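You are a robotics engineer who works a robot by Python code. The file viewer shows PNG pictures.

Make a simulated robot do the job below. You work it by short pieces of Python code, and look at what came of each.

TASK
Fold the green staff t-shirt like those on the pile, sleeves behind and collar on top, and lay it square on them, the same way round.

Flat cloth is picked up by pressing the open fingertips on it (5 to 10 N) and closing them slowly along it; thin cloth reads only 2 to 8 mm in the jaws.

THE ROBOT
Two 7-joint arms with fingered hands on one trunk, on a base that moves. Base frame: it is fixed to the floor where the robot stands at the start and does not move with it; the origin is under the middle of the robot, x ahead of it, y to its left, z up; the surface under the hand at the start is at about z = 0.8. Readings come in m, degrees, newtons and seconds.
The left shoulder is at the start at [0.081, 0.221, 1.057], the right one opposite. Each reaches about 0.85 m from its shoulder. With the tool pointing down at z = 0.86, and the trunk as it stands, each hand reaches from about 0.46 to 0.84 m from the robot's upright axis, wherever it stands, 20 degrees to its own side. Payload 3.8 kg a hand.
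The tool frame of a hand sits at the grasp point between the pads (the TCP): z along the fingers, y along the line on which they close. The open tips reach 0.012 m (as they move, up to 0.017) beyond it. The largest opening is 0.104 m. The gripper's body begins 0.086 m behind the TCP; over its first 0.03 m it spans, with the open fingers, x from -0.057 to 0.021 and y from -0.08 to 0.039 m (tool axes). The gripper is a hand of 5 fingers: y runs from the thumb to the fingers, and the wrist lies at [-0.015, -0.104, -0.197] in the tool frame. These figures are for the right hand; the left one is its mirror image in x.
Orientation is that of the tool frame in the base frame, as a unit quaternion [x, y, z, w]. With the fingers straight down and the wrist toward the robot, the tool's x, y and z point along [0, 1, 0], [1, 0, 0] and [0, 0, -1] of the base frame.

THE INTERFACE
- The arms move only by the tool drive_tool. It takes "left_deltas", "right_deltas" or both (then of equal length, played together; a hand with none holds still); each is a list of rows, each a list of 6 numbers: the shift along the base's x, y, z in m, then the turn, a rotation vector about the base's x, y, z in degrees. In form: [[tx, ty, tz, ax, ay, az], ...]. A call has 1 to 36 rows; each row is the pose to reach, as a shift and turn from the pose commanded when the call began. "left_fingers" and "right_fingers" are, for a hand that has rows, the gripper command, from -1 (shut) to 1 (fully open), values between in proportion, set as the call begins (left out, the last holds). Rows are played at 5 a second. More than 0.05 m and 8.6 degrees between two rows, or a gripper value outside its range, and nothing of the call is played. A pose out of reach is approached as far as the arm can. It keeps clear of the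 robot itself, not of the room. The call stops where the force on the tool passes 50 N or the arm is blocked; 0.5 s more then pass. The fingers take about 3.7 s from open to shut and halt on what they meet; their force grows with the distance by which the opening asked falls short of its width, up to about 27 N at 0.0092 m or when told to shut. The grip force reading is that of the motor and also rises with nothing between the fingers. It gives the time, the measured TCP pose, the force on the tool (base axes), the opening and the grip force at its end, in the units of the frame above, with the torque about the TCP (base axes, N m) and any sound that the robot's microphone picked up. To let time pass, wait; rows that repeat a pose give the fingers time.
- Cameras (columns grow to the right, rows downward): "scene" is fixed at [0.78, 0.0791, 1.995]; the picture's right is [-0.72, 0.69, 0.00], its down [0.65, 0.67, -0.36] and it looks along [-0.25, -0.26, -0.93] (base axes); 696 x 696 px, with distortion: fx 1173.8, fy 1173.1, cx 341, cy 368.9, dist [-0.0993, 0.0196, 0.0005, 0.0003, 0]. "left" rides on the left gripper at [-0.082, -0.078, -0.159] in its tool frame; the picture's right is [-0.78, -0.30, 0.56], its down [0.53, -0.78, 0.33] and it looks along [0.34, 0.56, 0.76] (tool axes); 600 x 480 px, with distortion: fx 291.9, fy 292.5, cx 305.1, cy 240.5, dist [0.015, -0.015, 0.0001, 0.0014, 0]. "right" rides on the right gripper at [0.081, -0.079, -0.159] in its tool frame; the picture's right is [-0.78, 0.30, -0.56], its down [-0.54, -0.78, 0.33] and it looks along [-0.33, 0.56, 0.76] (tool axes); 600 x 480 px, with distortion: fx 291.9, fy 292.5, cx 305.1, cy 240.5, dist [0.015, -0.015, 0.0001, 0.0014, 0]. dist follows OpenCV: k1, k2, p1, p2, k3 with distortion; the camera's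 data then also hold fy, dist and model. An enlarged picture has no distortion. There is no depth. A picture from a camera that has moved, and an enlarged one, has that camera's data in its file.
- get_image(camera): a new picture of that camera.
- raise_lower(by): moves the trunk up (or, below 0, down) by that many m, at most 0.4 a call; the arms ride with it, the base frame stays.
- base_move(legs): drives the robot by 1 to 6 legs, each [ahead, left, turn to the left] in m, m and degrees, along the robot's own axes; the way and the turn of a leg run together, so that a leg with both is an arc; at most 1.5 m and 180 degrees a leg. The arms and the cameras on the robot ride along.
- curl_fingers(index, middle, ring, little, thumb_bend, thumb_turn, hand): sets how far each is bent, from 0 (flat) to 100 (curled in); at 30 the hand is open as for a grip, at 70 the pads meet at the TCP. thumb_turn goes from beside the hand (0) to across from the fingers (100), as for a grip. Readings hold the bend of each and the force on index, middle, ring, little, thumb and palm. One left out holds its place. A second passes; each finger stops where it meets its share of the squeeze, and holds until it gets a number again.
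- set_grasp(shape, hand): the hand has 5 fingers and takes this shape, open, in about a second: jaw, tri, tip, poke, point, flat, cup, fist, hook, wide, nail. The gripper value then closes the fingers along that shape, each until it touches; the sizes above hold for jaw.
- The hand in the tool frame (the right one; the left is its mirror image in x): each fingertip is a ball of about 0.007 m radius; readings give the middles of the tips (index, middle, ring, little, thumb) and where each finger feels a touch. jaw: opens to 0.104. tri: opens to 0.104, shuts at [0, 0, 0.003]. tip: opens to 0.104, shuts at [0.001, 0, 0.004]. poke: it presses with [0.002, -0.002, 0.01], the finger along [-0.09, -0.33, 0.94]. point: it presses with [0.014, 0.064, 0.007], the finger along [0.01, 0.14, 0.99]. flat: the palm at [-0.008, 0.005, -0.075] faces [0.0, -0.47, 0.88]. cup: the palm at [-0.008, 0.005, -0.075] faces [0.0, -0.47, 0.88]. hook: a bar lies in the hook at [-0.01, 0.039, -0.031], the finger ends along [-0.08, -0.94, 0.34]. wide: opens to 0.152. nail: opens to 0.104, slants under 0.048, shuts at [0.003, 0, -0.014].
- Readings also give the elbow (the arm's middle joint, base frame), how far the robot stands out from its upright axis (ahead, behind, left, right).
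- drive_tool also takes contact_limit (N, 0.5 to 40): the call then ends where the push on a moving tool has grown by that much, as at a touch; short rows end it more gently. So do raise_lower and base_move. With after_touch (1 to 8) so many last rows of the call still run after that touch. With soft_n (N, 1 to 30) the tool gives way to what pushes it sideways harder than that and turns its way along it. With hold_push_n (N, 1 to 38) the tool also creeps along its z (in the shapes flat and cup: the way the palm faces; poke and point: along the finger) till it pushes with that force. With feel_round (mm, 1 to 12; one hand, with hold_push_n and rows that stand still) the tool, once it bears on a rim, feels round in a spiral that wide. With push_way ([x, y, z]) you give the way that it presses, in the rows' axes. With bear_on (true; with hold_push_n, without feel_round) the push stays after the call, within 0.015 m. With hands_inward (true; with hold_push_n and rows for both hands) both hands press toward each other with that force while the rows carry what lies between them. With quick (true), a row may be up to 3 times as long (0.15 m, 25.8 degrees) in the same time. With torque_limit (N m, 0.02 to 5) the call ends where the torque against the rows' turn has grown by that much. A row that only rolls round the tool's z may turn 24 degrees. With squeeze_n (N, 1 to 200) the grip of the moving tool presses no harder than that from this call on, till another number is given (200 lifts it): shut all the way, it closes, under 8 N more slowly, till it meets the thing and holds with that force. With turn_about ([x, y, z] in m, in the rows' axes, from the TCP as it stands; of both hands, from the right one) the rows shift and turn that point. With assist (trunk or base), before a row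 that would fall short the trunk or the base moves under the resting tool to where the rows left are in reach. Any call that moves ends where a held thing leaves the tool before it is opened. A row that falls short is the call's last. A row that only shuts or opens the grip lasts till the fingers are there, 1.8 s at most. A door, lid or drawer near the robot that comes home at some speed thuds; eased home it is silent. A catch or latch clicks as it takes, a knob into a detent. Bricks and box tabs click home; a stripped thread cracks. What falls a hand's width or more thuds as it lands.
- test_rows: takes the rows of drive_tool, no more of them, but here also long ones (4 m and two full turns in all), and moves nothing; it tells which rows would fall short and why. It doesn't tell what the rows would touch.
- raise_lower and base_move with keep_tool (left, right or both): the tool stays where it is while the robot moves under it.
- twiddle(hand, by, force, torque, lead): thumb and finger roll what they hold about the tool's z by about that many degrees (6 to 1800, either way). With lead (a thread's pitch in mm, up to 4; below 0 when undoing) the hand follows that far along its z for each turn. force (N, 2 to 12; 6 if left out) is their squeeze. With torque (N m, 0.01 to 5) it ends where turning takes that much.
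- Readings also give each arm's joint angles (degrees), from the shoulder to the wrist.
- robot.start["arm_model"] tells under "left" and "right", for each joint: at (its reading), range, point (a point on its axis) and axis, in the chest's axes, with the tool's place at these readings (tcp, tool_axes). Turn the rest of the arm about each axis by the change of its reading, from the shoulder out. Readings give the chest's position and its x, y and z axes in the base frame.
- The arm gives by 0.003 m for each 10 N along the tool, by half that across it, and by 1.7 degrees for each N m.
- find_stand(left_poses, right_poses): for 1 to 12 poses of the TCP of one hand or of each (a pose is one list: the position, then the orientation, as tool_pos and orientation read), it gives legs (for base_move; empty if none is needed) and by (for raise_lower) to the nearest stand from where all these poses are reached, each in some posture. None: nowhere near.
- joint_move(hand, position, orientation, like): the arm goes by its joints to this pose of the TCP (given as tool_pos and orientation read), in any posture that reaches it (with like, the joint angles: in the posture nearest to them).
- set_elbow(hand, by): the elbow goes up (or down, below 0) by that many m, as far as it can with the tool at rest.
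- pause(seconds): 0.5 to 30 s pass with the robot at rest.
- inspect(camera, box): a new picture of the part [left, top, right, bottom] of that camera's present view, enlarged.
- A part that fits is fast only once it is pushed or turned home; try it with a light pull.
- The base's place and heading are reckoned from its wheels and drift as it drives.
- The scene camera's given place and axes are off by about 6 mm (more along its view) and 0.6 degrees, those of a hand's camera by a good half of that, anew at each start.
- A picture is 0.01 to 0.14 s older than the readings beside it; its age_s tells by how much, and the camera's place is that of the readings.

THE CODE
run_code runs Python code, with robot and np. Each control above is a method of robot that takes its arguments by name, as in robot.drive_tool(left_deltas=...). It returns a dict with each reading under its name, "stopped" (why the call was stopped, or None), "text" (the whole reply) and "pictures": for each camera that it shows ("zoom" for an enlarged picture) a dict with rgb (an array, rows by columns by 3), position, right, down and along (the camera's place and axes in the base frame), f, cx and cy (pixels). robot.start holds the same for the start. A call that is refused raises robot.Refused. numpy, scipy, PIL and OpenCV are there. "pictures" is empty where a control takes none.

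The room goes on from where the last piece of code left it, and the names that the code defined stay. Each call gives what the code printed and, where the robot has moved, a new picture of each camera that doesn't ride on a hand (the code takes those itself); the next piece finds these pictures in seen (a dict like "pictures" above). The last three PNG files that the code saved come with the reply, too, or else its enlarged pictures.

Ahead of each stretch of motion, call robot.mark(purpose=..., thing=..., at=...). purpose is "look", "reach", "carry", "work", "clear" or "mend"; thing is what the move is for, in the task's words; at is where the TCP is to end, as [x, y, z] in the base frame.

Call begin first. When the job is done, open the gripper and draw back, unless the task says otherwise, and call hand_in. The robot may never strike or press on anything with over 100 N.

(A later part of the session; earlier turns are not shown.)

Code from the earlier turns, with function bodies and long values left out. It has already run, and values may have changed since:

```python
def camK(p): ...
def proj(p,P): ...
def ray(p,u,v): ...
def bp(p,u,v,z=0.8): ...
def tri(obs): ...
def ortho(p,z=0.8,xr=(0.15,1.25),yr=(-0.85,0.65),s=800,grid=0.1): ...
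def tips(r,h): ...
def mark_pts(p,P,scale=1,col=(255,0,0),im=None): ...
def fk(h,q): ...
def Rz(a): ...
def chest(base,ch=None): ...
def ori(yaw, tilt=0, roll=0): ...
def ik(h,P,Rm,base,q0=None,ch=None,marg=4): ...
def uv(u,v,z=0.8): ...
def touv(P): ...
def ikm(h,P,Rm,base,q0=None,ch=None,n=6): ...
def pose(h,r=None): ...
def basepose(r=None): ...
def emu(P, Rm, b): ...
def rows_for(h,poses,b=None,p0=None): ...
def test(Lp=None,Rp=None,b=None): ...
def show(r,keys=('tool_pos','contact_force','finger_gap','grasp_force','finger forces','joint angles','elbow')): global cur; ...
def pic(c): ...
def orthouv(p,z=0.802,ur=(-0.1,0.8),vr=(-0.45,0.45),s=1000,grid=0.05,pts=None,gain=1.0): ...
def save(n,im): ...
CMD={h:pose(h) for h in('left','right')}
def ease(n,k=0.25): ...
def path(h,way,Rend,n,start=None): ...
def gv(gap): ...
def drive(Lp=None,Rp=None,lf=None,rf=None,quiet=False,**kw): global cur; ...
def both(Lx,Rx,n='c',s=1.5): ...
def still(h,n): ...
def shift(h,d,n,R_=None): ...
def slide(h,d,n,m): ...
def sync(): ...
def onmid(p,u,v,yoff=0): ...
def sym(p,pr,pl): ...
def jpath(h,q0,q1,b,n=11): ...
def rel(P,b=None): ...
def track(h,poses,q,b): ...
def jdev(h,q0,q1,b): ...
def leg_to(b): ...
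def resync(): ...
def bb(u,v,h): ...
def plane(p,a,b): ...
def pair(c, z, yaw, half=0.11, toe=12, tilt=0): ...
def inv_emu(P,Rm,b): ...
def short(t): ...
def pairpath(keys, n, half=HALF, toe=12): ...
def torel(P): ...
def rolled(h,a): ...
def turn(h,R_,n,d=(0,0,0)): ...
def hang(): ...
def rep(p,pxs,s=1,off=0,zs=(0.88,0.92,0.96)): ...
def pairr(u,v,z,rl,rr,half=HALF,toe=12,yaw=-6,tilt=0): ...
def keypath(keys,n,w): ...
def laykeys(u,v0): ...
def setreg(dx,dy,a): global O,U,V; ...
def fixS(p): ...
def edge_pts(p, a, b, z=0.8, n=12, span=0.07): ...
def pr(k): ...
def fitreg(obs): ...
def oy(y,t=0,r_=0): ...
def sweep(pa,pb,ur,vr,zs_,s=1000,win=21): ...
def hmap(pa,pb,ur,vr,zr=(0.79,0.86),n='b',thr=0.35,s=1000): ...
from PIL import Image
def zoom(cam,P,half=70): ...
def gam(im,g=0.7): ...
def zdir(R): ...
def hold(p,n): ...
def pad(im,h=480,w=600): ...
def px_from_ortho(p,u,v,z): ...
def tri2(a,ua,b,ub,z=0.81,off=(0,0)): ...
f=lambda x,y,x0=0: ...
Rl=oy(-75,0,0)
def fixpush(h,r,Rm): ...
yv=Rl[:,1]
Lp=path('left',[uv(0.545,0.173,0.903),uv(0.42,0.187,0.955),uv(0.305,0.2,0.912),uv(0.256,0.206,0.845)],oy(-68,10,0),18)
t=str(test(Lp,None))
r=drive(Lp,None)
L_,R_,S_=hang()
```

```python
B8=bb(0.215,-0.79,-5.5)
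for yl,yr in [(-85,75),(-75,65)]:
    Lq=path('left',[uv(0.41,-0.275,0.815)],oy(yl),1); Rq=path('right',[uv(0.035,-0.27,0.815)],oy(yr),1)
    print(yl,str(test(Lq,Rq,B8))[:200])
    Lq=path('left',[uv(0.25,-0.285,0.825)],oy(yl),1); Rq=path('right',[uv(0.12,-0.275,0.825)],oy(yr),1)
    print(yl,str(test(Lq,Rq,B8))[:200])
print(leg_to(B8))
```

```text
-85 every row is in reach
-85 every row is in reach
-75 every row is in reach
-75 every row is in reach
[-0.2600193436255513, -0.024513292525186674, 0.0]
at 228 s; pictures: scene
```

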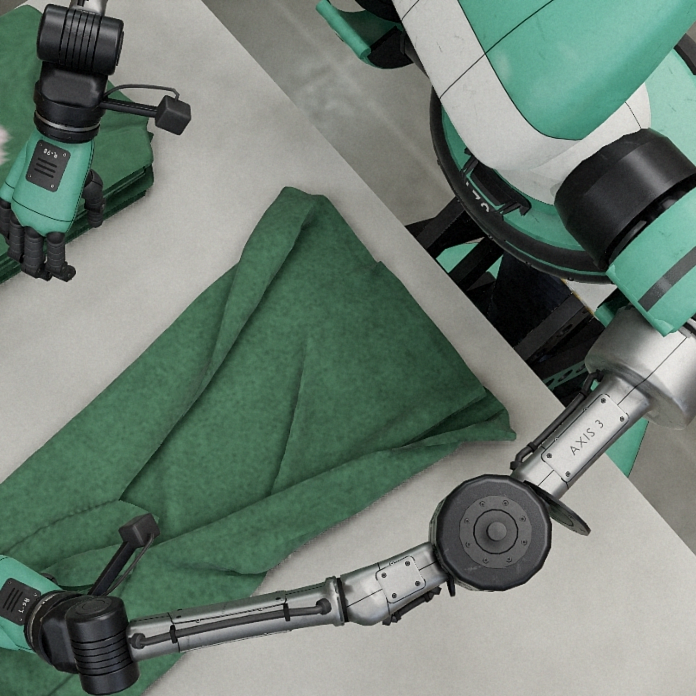

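```python
L0p=CMD['left']
Lp=hold(L0p,4)+path('left',[uv(0.25,0.207,0.85)],L0p[1],3)
Lp+=path('left',[uv(0.258,0.19,0.895),uv(0.35,0.09,0.92),uv(0.445,-0.012,0.89)],oy(-80,0,0),13,start=Lp[-1])
Rp=hold(CMD['right'],7)+path('right',[uv(0.045,-0.012,0.90)],oy(70,0,0),13)
t=str(test(Lp,Rp)); print(t); assert t.startswith('every')
robot.mark(purpose='mend',thing='hem corners of the green staff t-shirt',at=[float(x) for x in uv(0.42,-0.275,0.89)])
r=drive(Lp,Rp,lf=gv(0.044),rf=gv(0.044),quiet=True)
L_,R_,S_=hang(); Lfar,Rfar=L_,R_
r=robot.base_move(legs=[leg_to(B8)]); cur=r; resync()
print(r['stopped'], r['robot x, y, heading'],r['left_joint angles'],r['right_joint angles'])
for h in ('left','right'): print(h,np.round(touv(CMD[h][0]),3),CMD[h][0][2])
L_,R_,S_=hang()
save('o',np.hstack([orthouv(p,z=0.806,ur=(-0.05,0.5),vr=(-0.4,0.4),s=1100,gain=1.3) for p in (S_,L_,R_)]))
```

```text
every row is in reach
  NOTE ["left joints allow a turn about the tool's z of: [140.0, -210.0]", "right joints allow a turn about the tool's z of: [210.0, -140.0]"]
None [-0.1135, -0.2222, -5.8] [103.8, 69.9, -85.2, 105.1, 115.0, -65.4, -42.6] [115.5, 64.4, -97.4, 103.3, 120.0, -63.1, -43.9]
left [ 0.426 -0.274] 0.8881
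right [ 0.025 -0.275] 0.8991
at 236 s; pictures: scene, c.png, o.png
```

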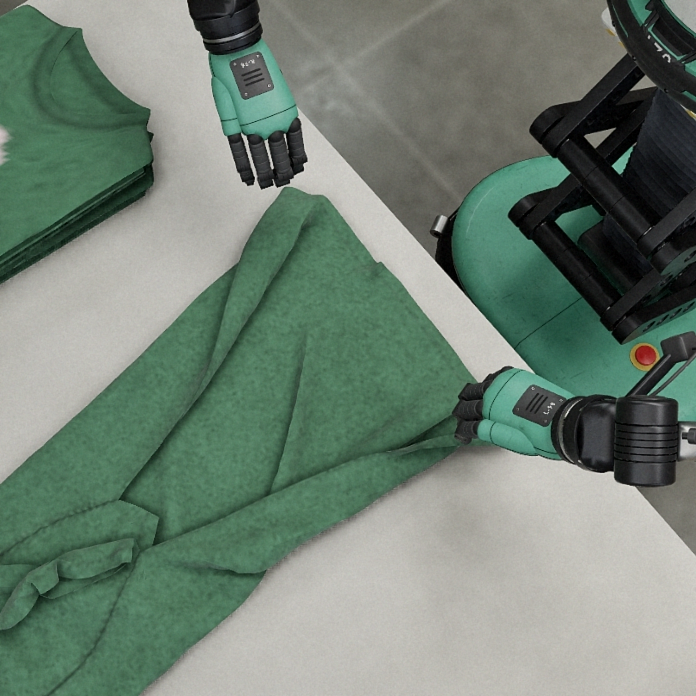

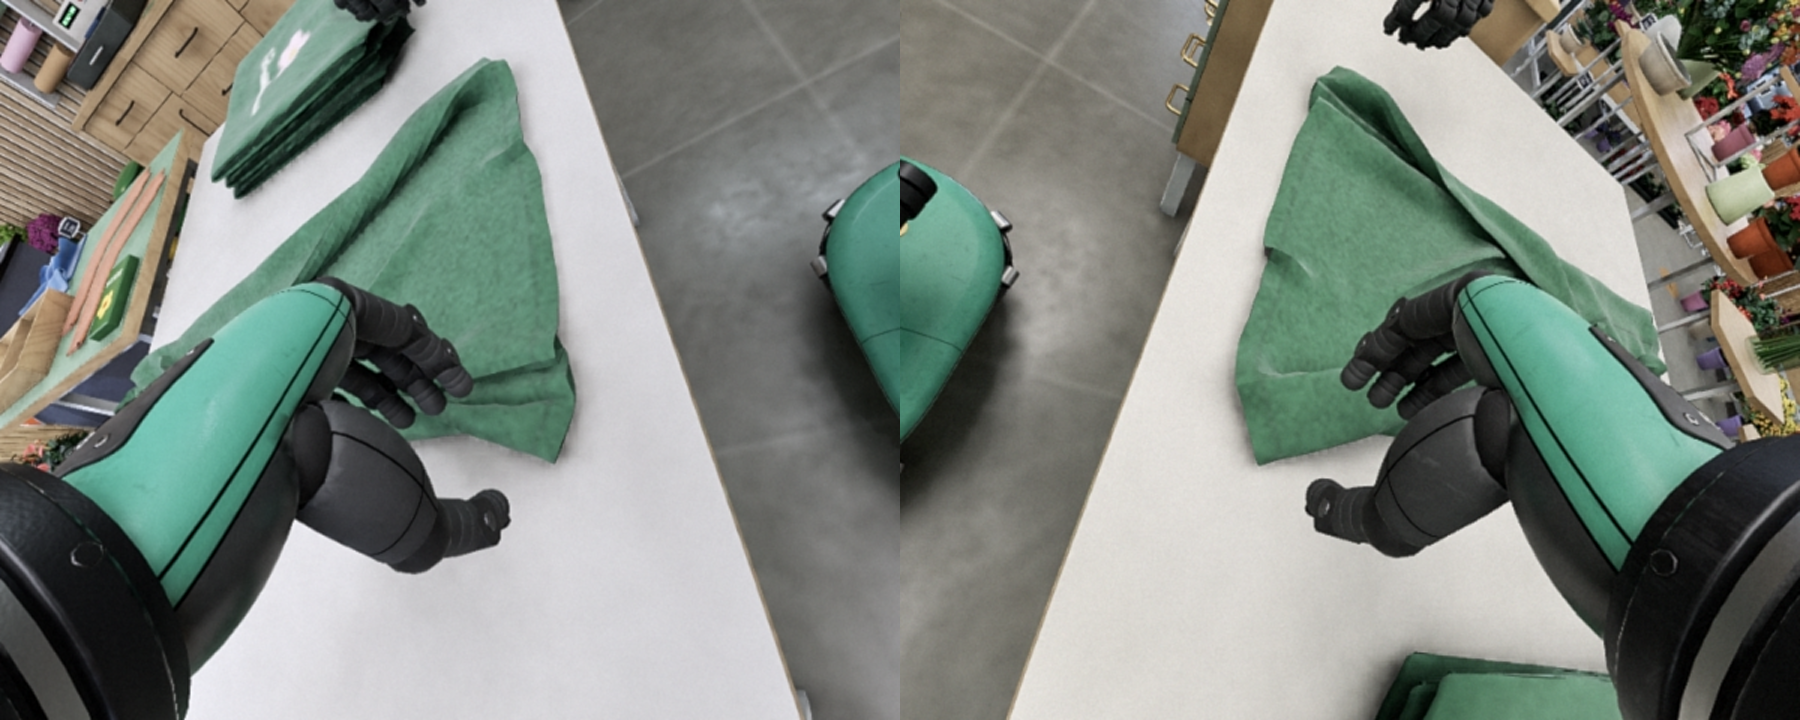

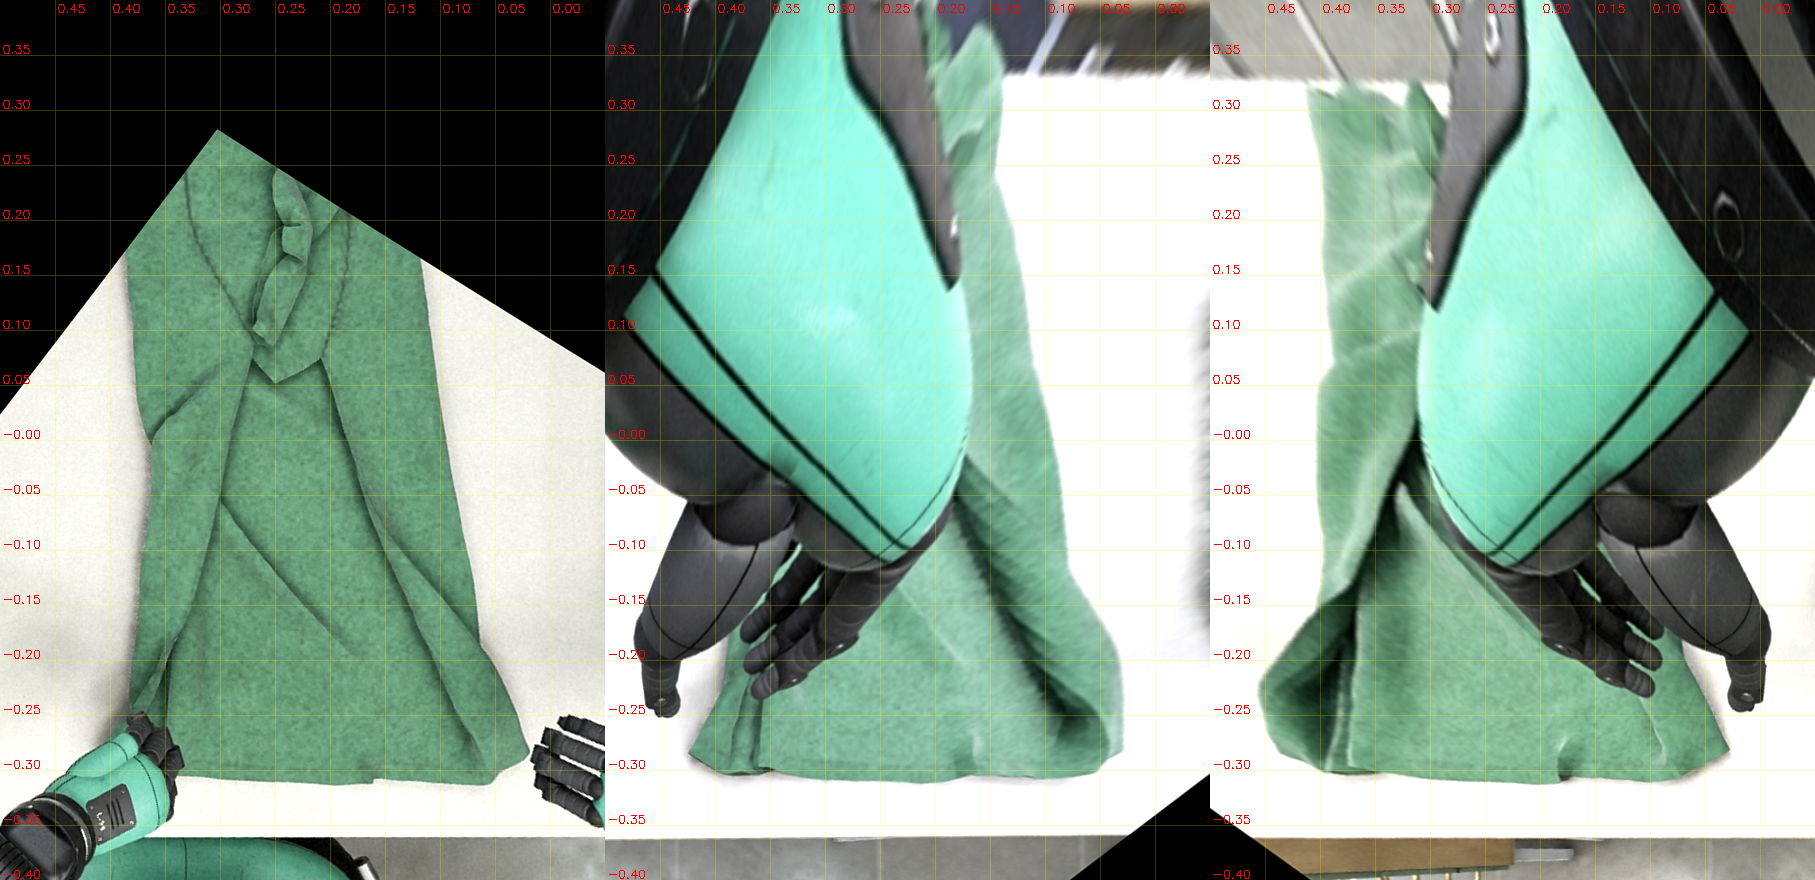

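```python
za=zoom('left',uv(0.385,-0.27,0.81),55); zb=zoom('right',uv(0.06,-0.27,0.81),55); zc=zoom('right',uv(0.39,-0.27,0.81),40); zd=zoom('left',uv(0.06,-0.27,0.81),40)
Image.fromarray(np.vstack([np.hstack([pad(gam(za['rgb'])),pad(gam(zb['rgb']))]),np.hstack([pad(gam(zc['rgb'])),pad(gam(zd['rgb']))])])).resize((1500,1200),Image.LANCZOS).save('z.png')
save('o',np.hstack([orthouv(za,z=0.808,ur=(0.3,0.47),vr=(-0.34,-0.17),s=4000,grid=0.02,gain=1.3),orthouv(zb,z=0.808,ur=(-0.02,0.15),vr=(-0.34,-0.17),s=4000,grid=0.02,gain=1.3)]))
```

```text
at 236 s; pictures: z.png, o.png
```

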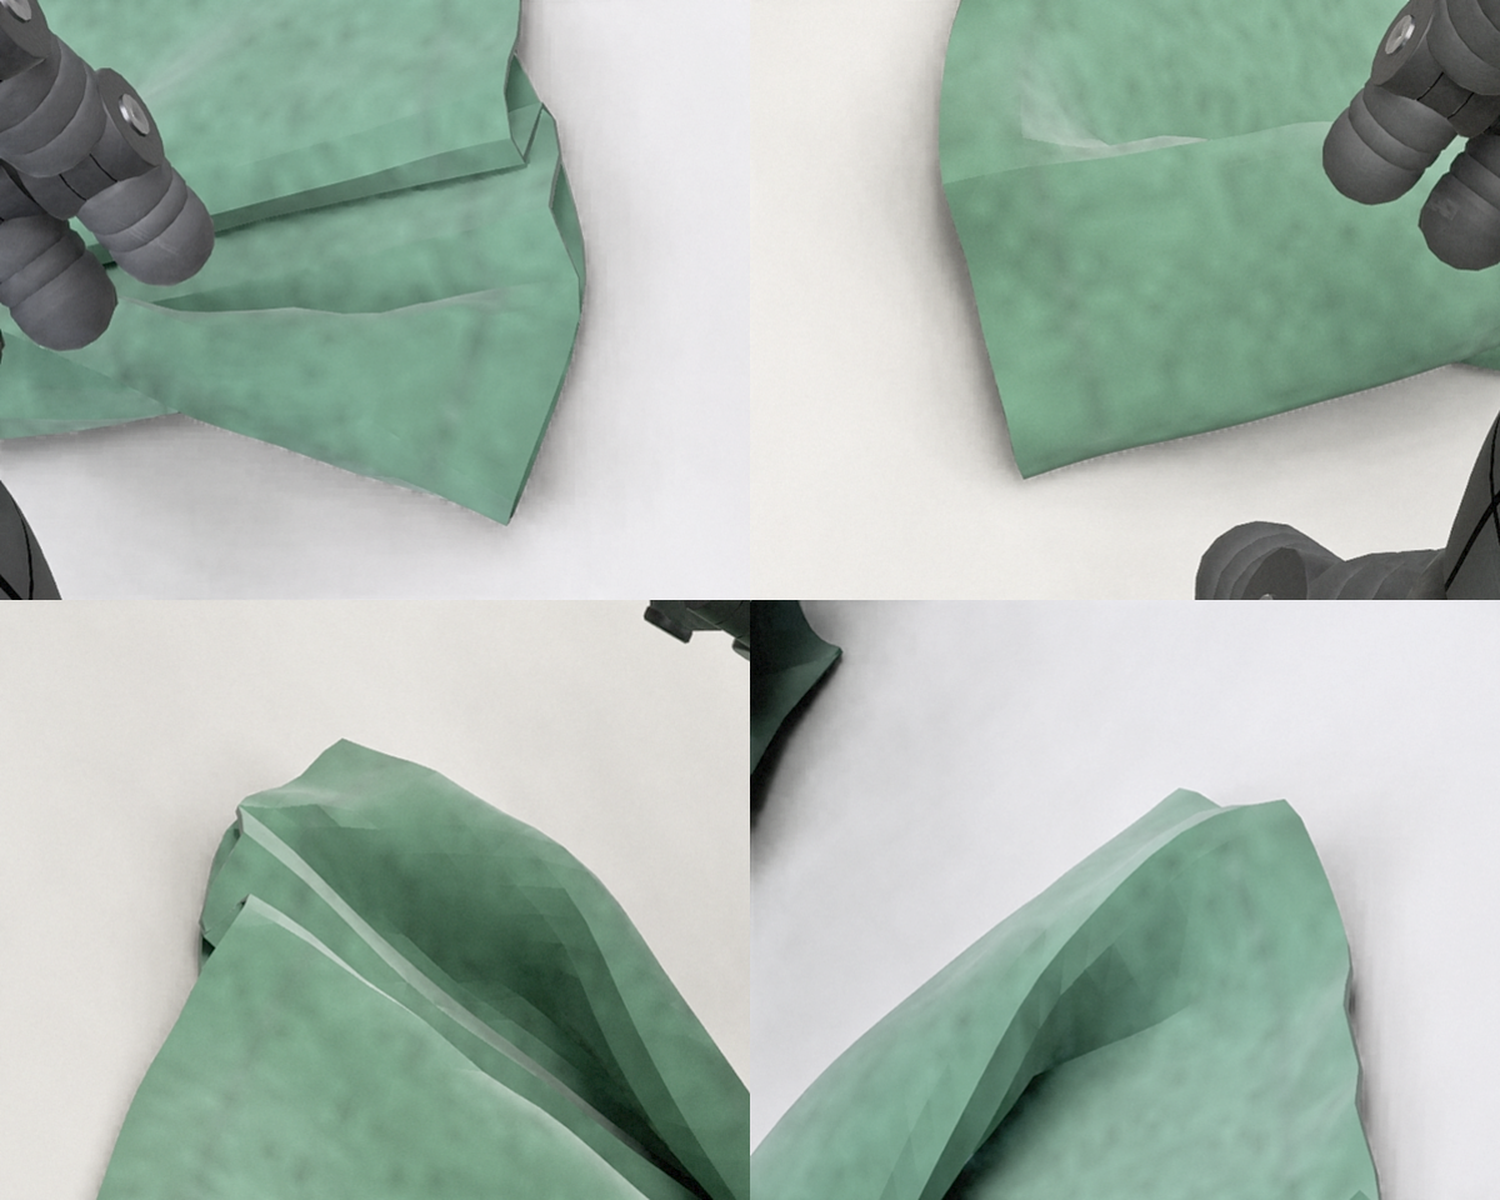

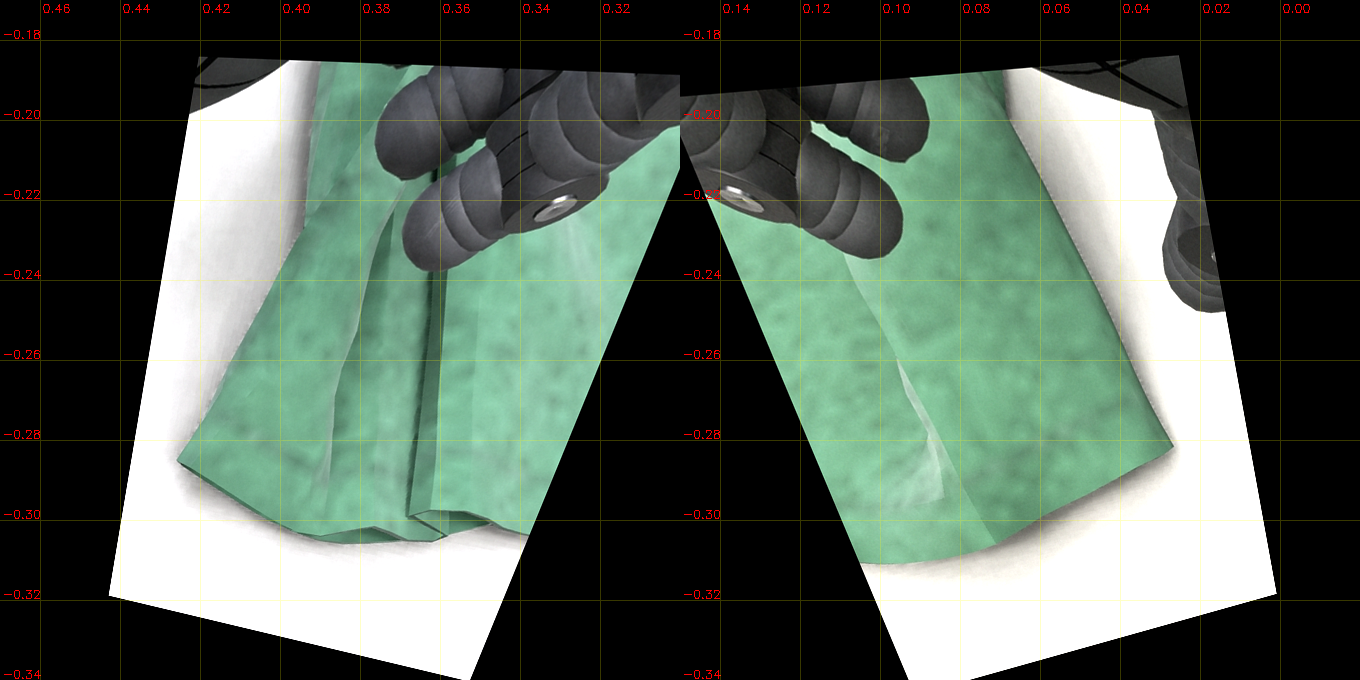

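```python
Rl=oy(-33); Rr=oy(21)
Lp=path('left',[uv(0.413,-0.277,0.865),uv(0.409,-0.2755,0.828)],Rl,8); Rp=path('right',[uv(0.04,-0.273,0.87),uv(0.045,-0.271,0.828)],Rr,8)
t=str(test(Lp,Rp)); print(t); assert t.startswith('every')
for yl,yr,ro in [(-30,20,10),(-40,30,10),(-45,35,15),(-25,15,18)]:
    Lq=Lp+path('left',[uv(0.36,-0.28,0.875),uv(0.28,-0.292,0.83)],oy(yl,0,-ro),8,start=Lp[-1]); Rq=Rp+path('right',[uv(0.08,-0.28,0.865),uv(0.135,-0.292,0.83)],oy(yr,0,ro),8,start=Rp[-1])
    print(yl,yr,ro,str(test(Lq,Rq))[:150])
robot.mark(purpose='mend',thing='hem corners of the green staff t-shirt',at=[float(x) for x in uv(0.409,-0.2755,0.813)])
r=drive(Lp,Rp,lf=gv(0.04),rf=gv(0.04),quiet=True)
za=zoom('left',uv(0.409,-0.2755,0.81),95); zb=zoom('right',uv(0.045,-0.271,0.81),95)
Image.fromarray(np.hstack([pad(gam(za['rgb'])),pad(gam(zb['rgb']))])).resize((1800,720),Image.LANCZOS).save('z.png')
```

```text
every row is in reach
-30 20 10 every row is in reach
-40 30 10 every row is in reach
-45 35 15 every row is in reach
-25 15 18 every row is in reach
  NOTE ["left joints allow a turn about the tool's z of: [190.0, -140.0]", "right joints allow a turn about the tool's z of: [140.0, -190.0]"]
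at 238 s; pictures: scene, z.png
```

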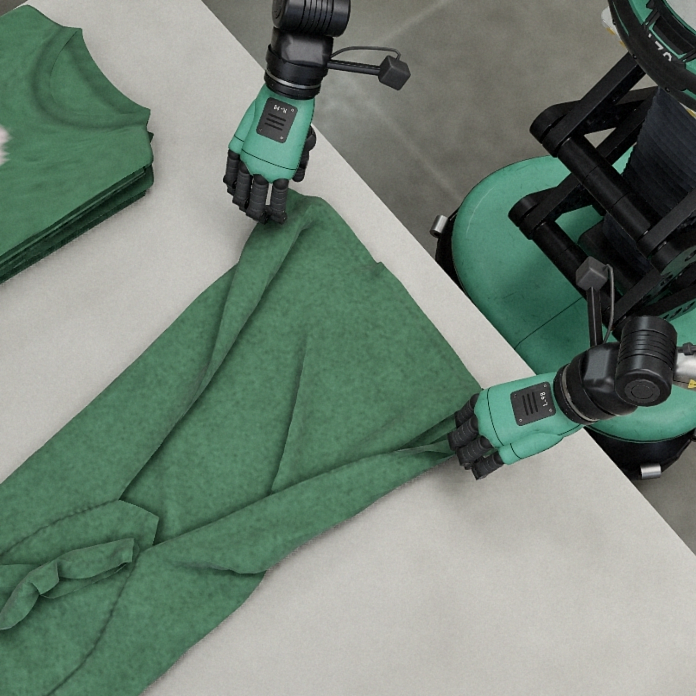

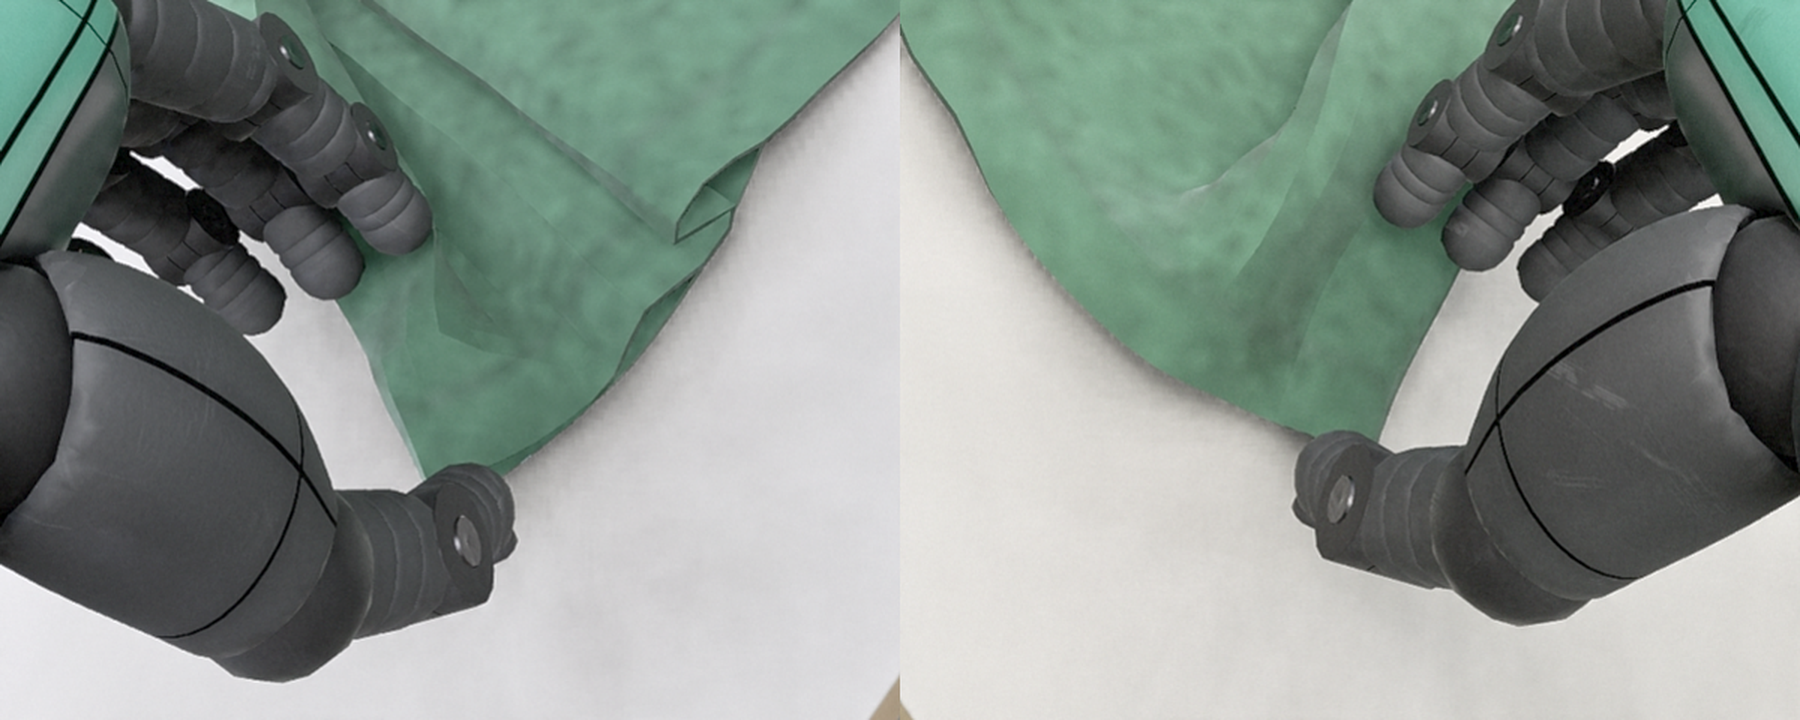

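```python
r=drive(still('left',7),still('right',7),hold_push_n=6,quiet=True); fixpush('left',r,Rl); fixpush('right',r,Rr)
print(r['left_tool_pos'][2],r['left_contact_force'],r['right_tool_pos'][2],r['right_contact_force'])
r=drive(slide('left',0.012*Rl[:,1],7,3),slide('right',0.012*Rr[:,1],7,3),lf=-1,rf=-1,hold_push_n=6); fixpush('left',r,Rl); fixpush('right',r,Rr)
if r['left_grasp_force']>15 and r['right_grasp_force']>15:
    Lq=path('left',[uv(0.393,-0.27,0.845),uv(0.35,-0.282,0.868),uv(0.305,-0.29,0.852),uv(0.283,-0.293,0.826)],oy(-24,0,-12),12)
    Rq=path('right',[uv(0.056,-0.268,0.84),uv(0.085,-0.28,0.856),uv(0.118,-0.29,0.845),uv(0.135,-0.293,0.826)],oy(18,0,14),12)
    t=str(test(Lq,Rq)); print(t); assert t.startswith('every')
    robot.mark(purpose='mend',thing='hem corners of the green staff t-shirt',at=[float(x) for x in Lq[-1][0]])
    r=drive(Lq,Rq)
L_,R_,S_=hang()
save('o',np.hstack([orthouv(p,z=0.806,ur=(-0.02,0.47),vr=(-0.4,0.2),s=1250,gain=1.3) for p in (S_,L_,R_)]))
```

```text
NOTE ["left joints allow a turn about the tool's z of: [190.0, -140.0]", "right joints allow a turn about the tool's z of: [140.0, -190.0]"]
0.813 [0.3, -0.5, 3.1] 0.8129 [0.1, 0.1, 2.9]
t 242.5 stopped None base [-0.1135, -0.2222, -5.8] chest [-0.0724, -0.2246, 1.0708]
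left {'tool_pos': [0.4235, -0.0793, 0.8136], 'contact_force': [0.3, 1.6, 6.8], 'finger_gap': 0.0, 'grasp_force': 27.3, 'finger forces': [0.1, 0.2, 0.0, 0.1, 0.0, 0.0], 'joint angles': [97.2, 71.0, -91.5, 121.3, 65.1, -51.2, 31.9], 'elbow': [0.138, 0.2439, 1.0459]}
   uv [ 0.404 -0.266]
right {'tool_pos': [0.3974, -0.4319, 0.8134], 'contact_force': [-0.1, -1.5, 6.2], 'finger_gap': 0.0, 'grasp_force': 26.9, 'finger forces': [0.0, 0.1, 0.0, 0.1, 0.0, 0.0], 'joint angles': [111.9, 63.2, -107.7, 119.0, 65.2, -47.5, 38.7], 'elbow': [0.0761, -0.7109, 1.074]}
   uv [ 0.051 -0.261]
  NOTE ["left joints allow a turn about the tool's z of: [190.0, -140.0]", "right joints allow a turn about the tool's z of: [140.0, -190.0]"]
every row is in reach
t 245.6 stopped None base [-0.1135, -0.2222, -5.8] chest [-0.0707, -0.2248, 1.0692]
left {'tool_pos': [0.3853, -0.1985, 0.8251], 'contact_force': [0.1, 0.3, 0.5], 'finger_gap': 0.0, 'grasp_force': 27.1, 'finger forces': [0.0, 0.0, 0.0, 0.0, 0.0, 0.0], 'joint angles': [96.3, 57.0, -89.8, 125.3, 57.3, -57.1, 63.2], 'elbow': [0.1941, 0.2011, 1.0348]}
   uv [ 0.282 -0.293]
right {'tool_pos': [0.3727, -0.3459, 0.8254], 'contact_force': [0.3, -0.7, 0.1], 'finger_gap': 0.0, 'grasp_force': 27.0, 'finger forces': [0.0, 0.1, 0.0, 0.0, 0.0, 0.0], 'joint angles': [109.8, 58.2, -104.3, 122.3, 68.4, -44.6, 53.0], 'elbow': [0.0991, -0.6981, 1.0699]}
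   uv [ 0.134 -0.293]
  NOTE ["left joints allow a turn about the tool's z of: [210.0, -120.0]", "right joints allow a turn about the tool's z of: [160.0, -200.0]"]
at 246 s; pictures: scene, c.png, o.png
```

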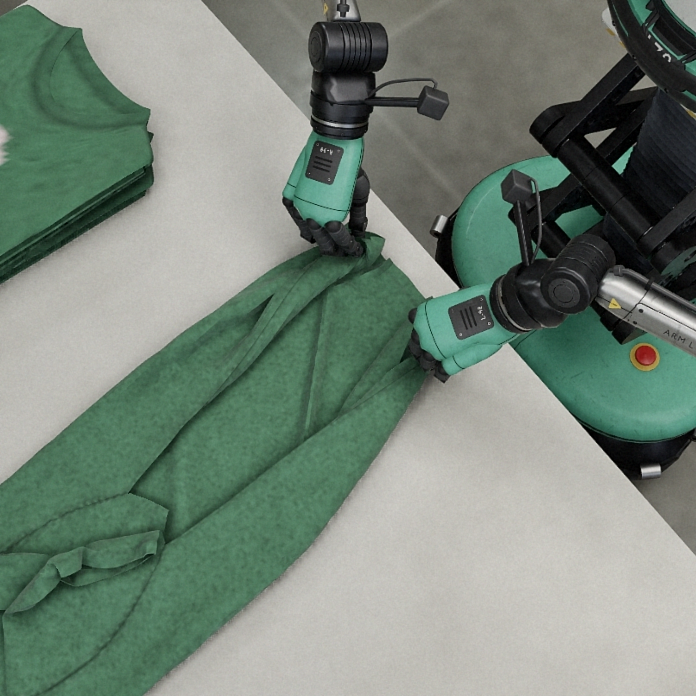

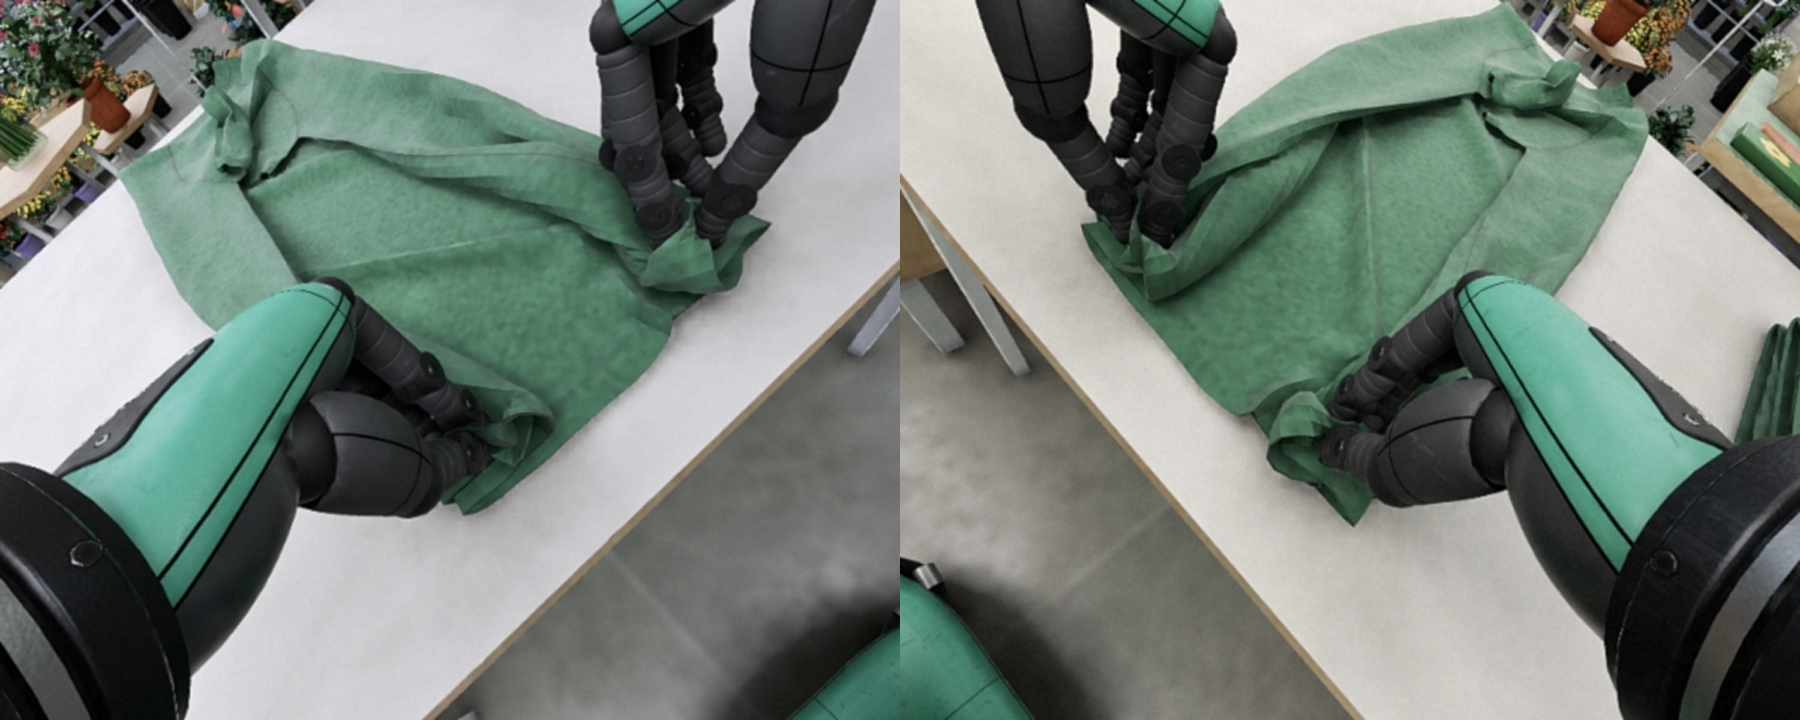

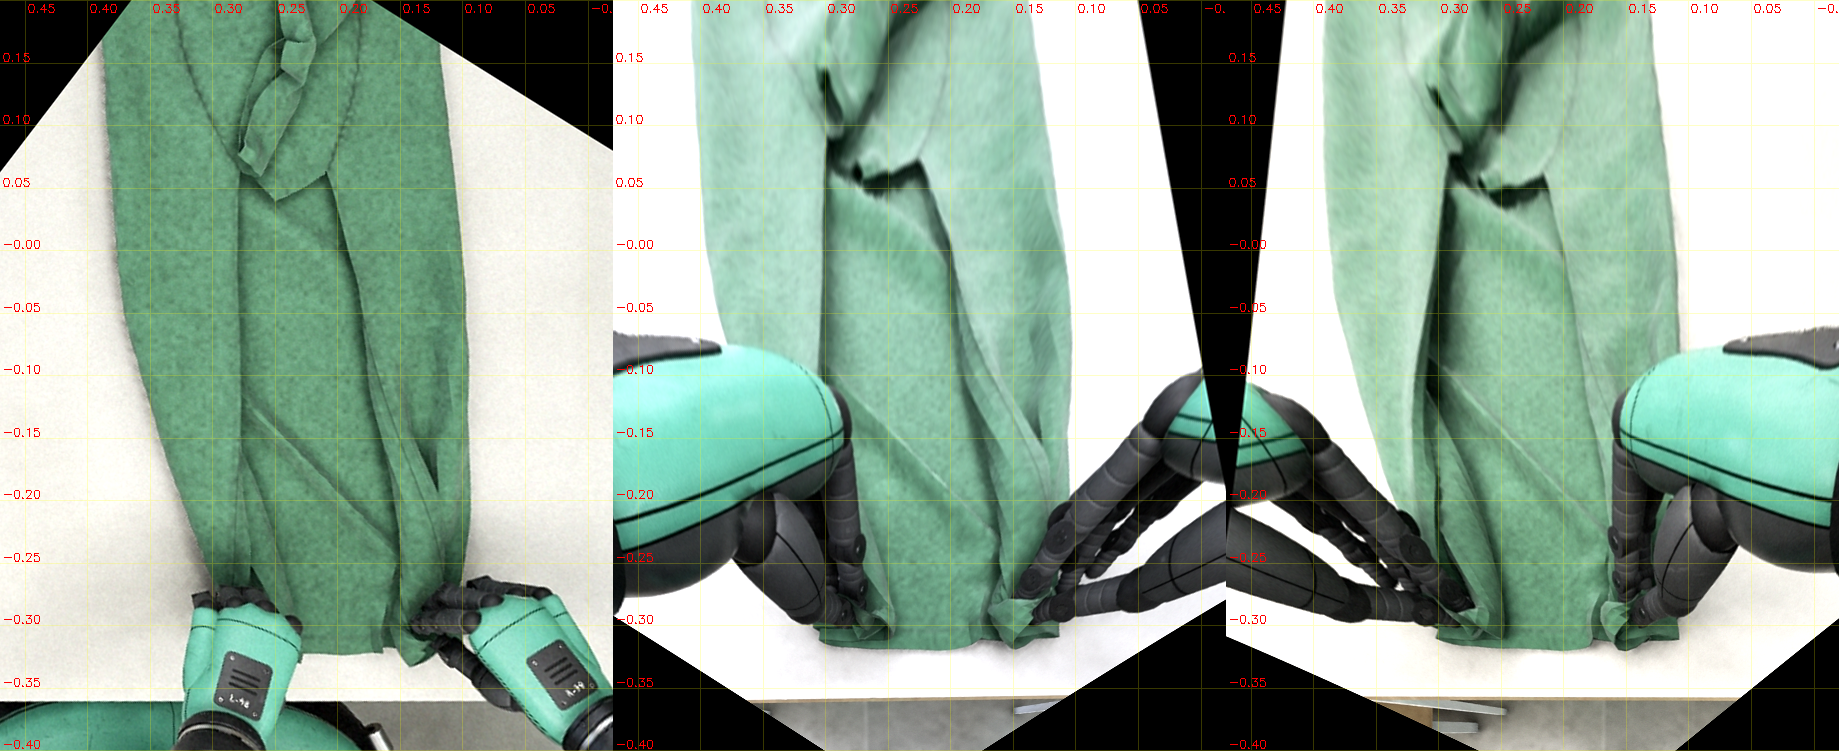

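```python
B9=bb(0.265,-0.527,-5.5); lg=leg_to(B9); print(lg)
du,dv=np.array(touv(np.array([B9[0],B9[1],0])))-np.array(touv(np.array([*basepose()[:2],0]))); print(du,dv)
L0p,R0p=CMD['left'],CMD['right']
Lp=hold(L0p,6)+path('left',[uv(0.285,-0.29,0.865),uv(0.315,-0.20,0.925),uv(0.40-du,0.17-dv,0.935)],oy(-12,8,0),12)
Rp=hold(R0p,6)+path('right',[uv(0.133,-0.29,0.865),uv(0.13,-0.20,0.925),uv(0.18-du,0.19-dv,0.935)],oy(14,8,0),12)
t=str(test(Lp,Rp)); print(t); assert t.startswith('every')
robot.mark(purpose='mend',thing='shoulders of the green staff t-shirt',at=[float(x) for x in uv(0.40,0.17,0.935)])
r=drive(Lp,Rp,lf=gv(0.046),rf=gv(0.046),quiet=True)
L_,R_,S_=hang()
save('o',np.hstack([orthouv(p,z=0.806,ur=(-0.02,0.47),vr=(-0.4,0.4),s=1100,gain=1.3) for p in (S_,L_,R_)]))
```

```text
[0.2606607472692711, 0.05272768055657413, 0.2999999999999998]
0.05000000000000002 0.261
every row is in reach
  NOTE ["left joints allow a turn about the tool's z of: [90.0, -100.0]", "right joints allow a turn about the tool's z of: [90.0, -60.0]"]
at 254 s; pictures: scene, c.png, o.png
```

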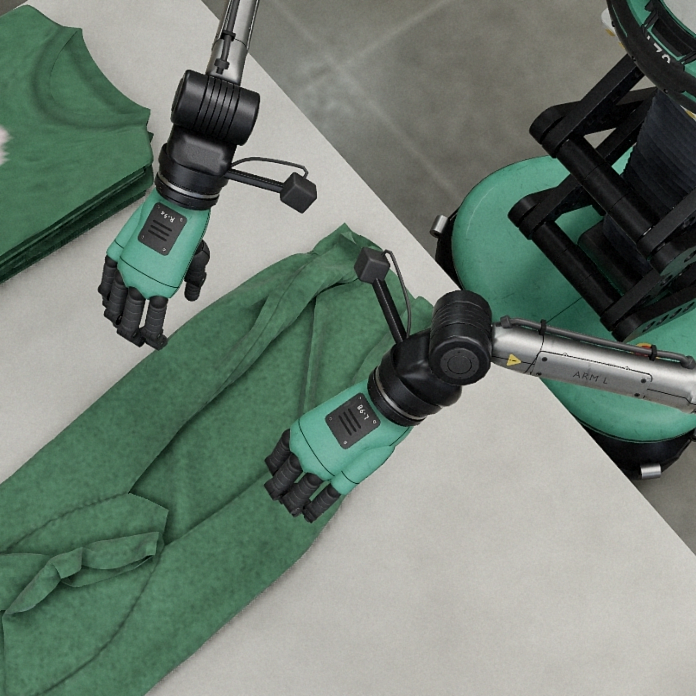

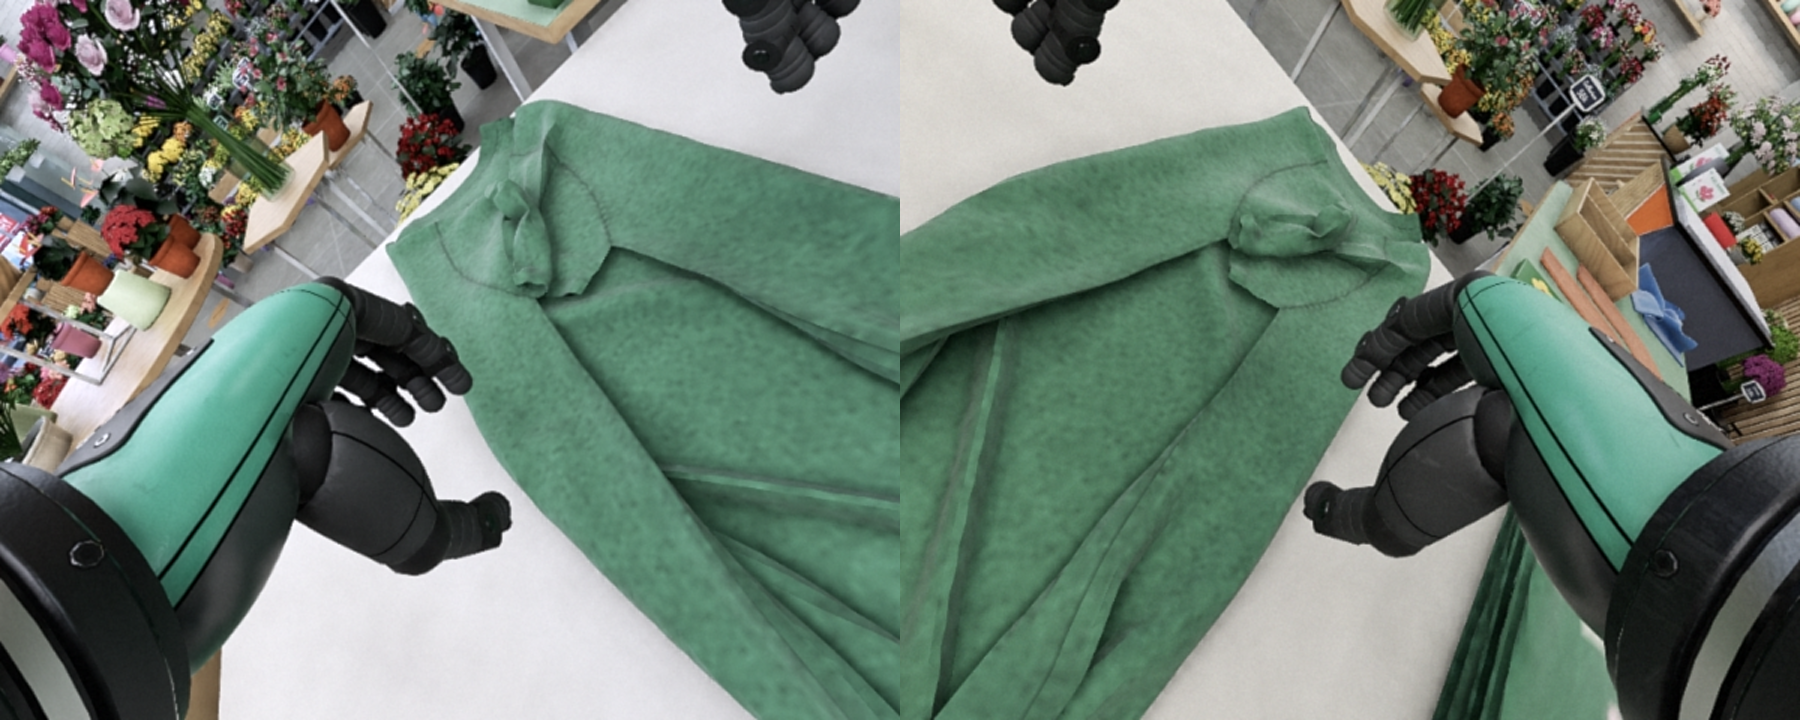

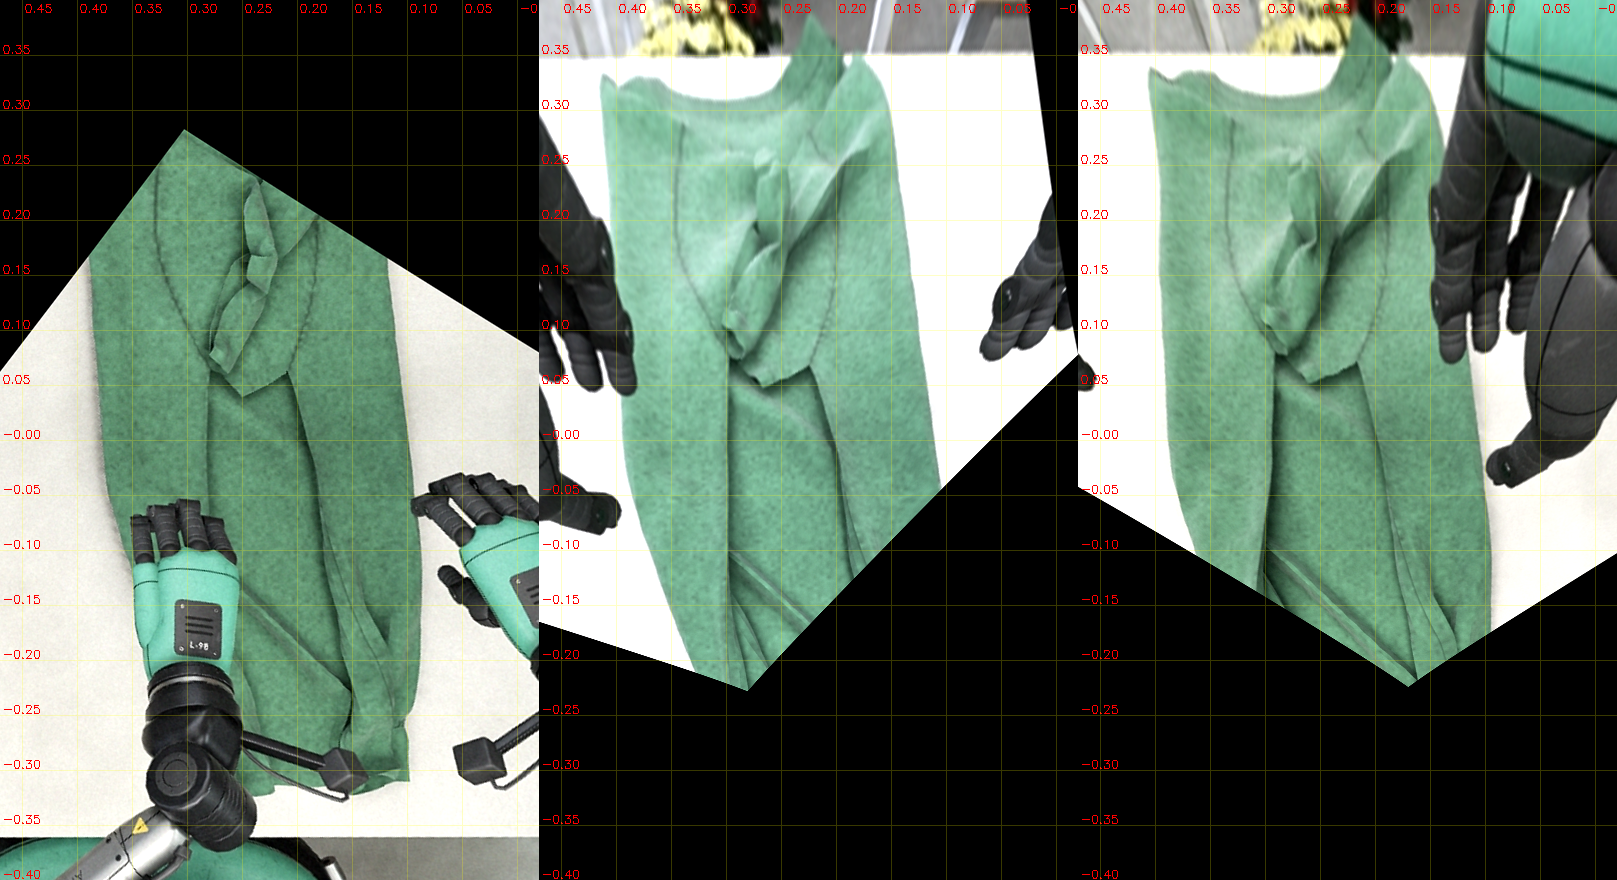

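```python
r=robot.base_move(legs=[leg_to(B9)]); cur=r; resync()
print(r['stopped'], r['robot x, y, heading'], touv(np.array([*r['robot x, y, heading'][:2],0])))
for h in ('left','right'): print(h,np.round(touv(CMD[h][0]),3),CMD[h][0][2])
L_,R_,S_=hang()
za=zoom('left',uv(0.33,0.29,0.81),90); zb=zoom('right',uv(0.225,0.29,0.81),90)
Image.fromarray(np.hstack([pad(gam(za['rgb'])),pad(gam(zb['rgb']))])).resize((1800,720),Image.LANCZOS).save('z.png')
save('o',np.hstack([orthouv(p,z=0.808,ur=(0.08,0.46),vr=(0.08,0.4),s=2300,grid=0.02,gain=1.3) for p in (L_,R_)]))
```

```text
None [0.1554, -0.1952, -5.4] [ 0.266 -0.523]
left [0.403 0.174] 0.9331
right [0.183 0.196] 0.9339
at 257 s; pictures: scene, c.png, z.png, o.png
```

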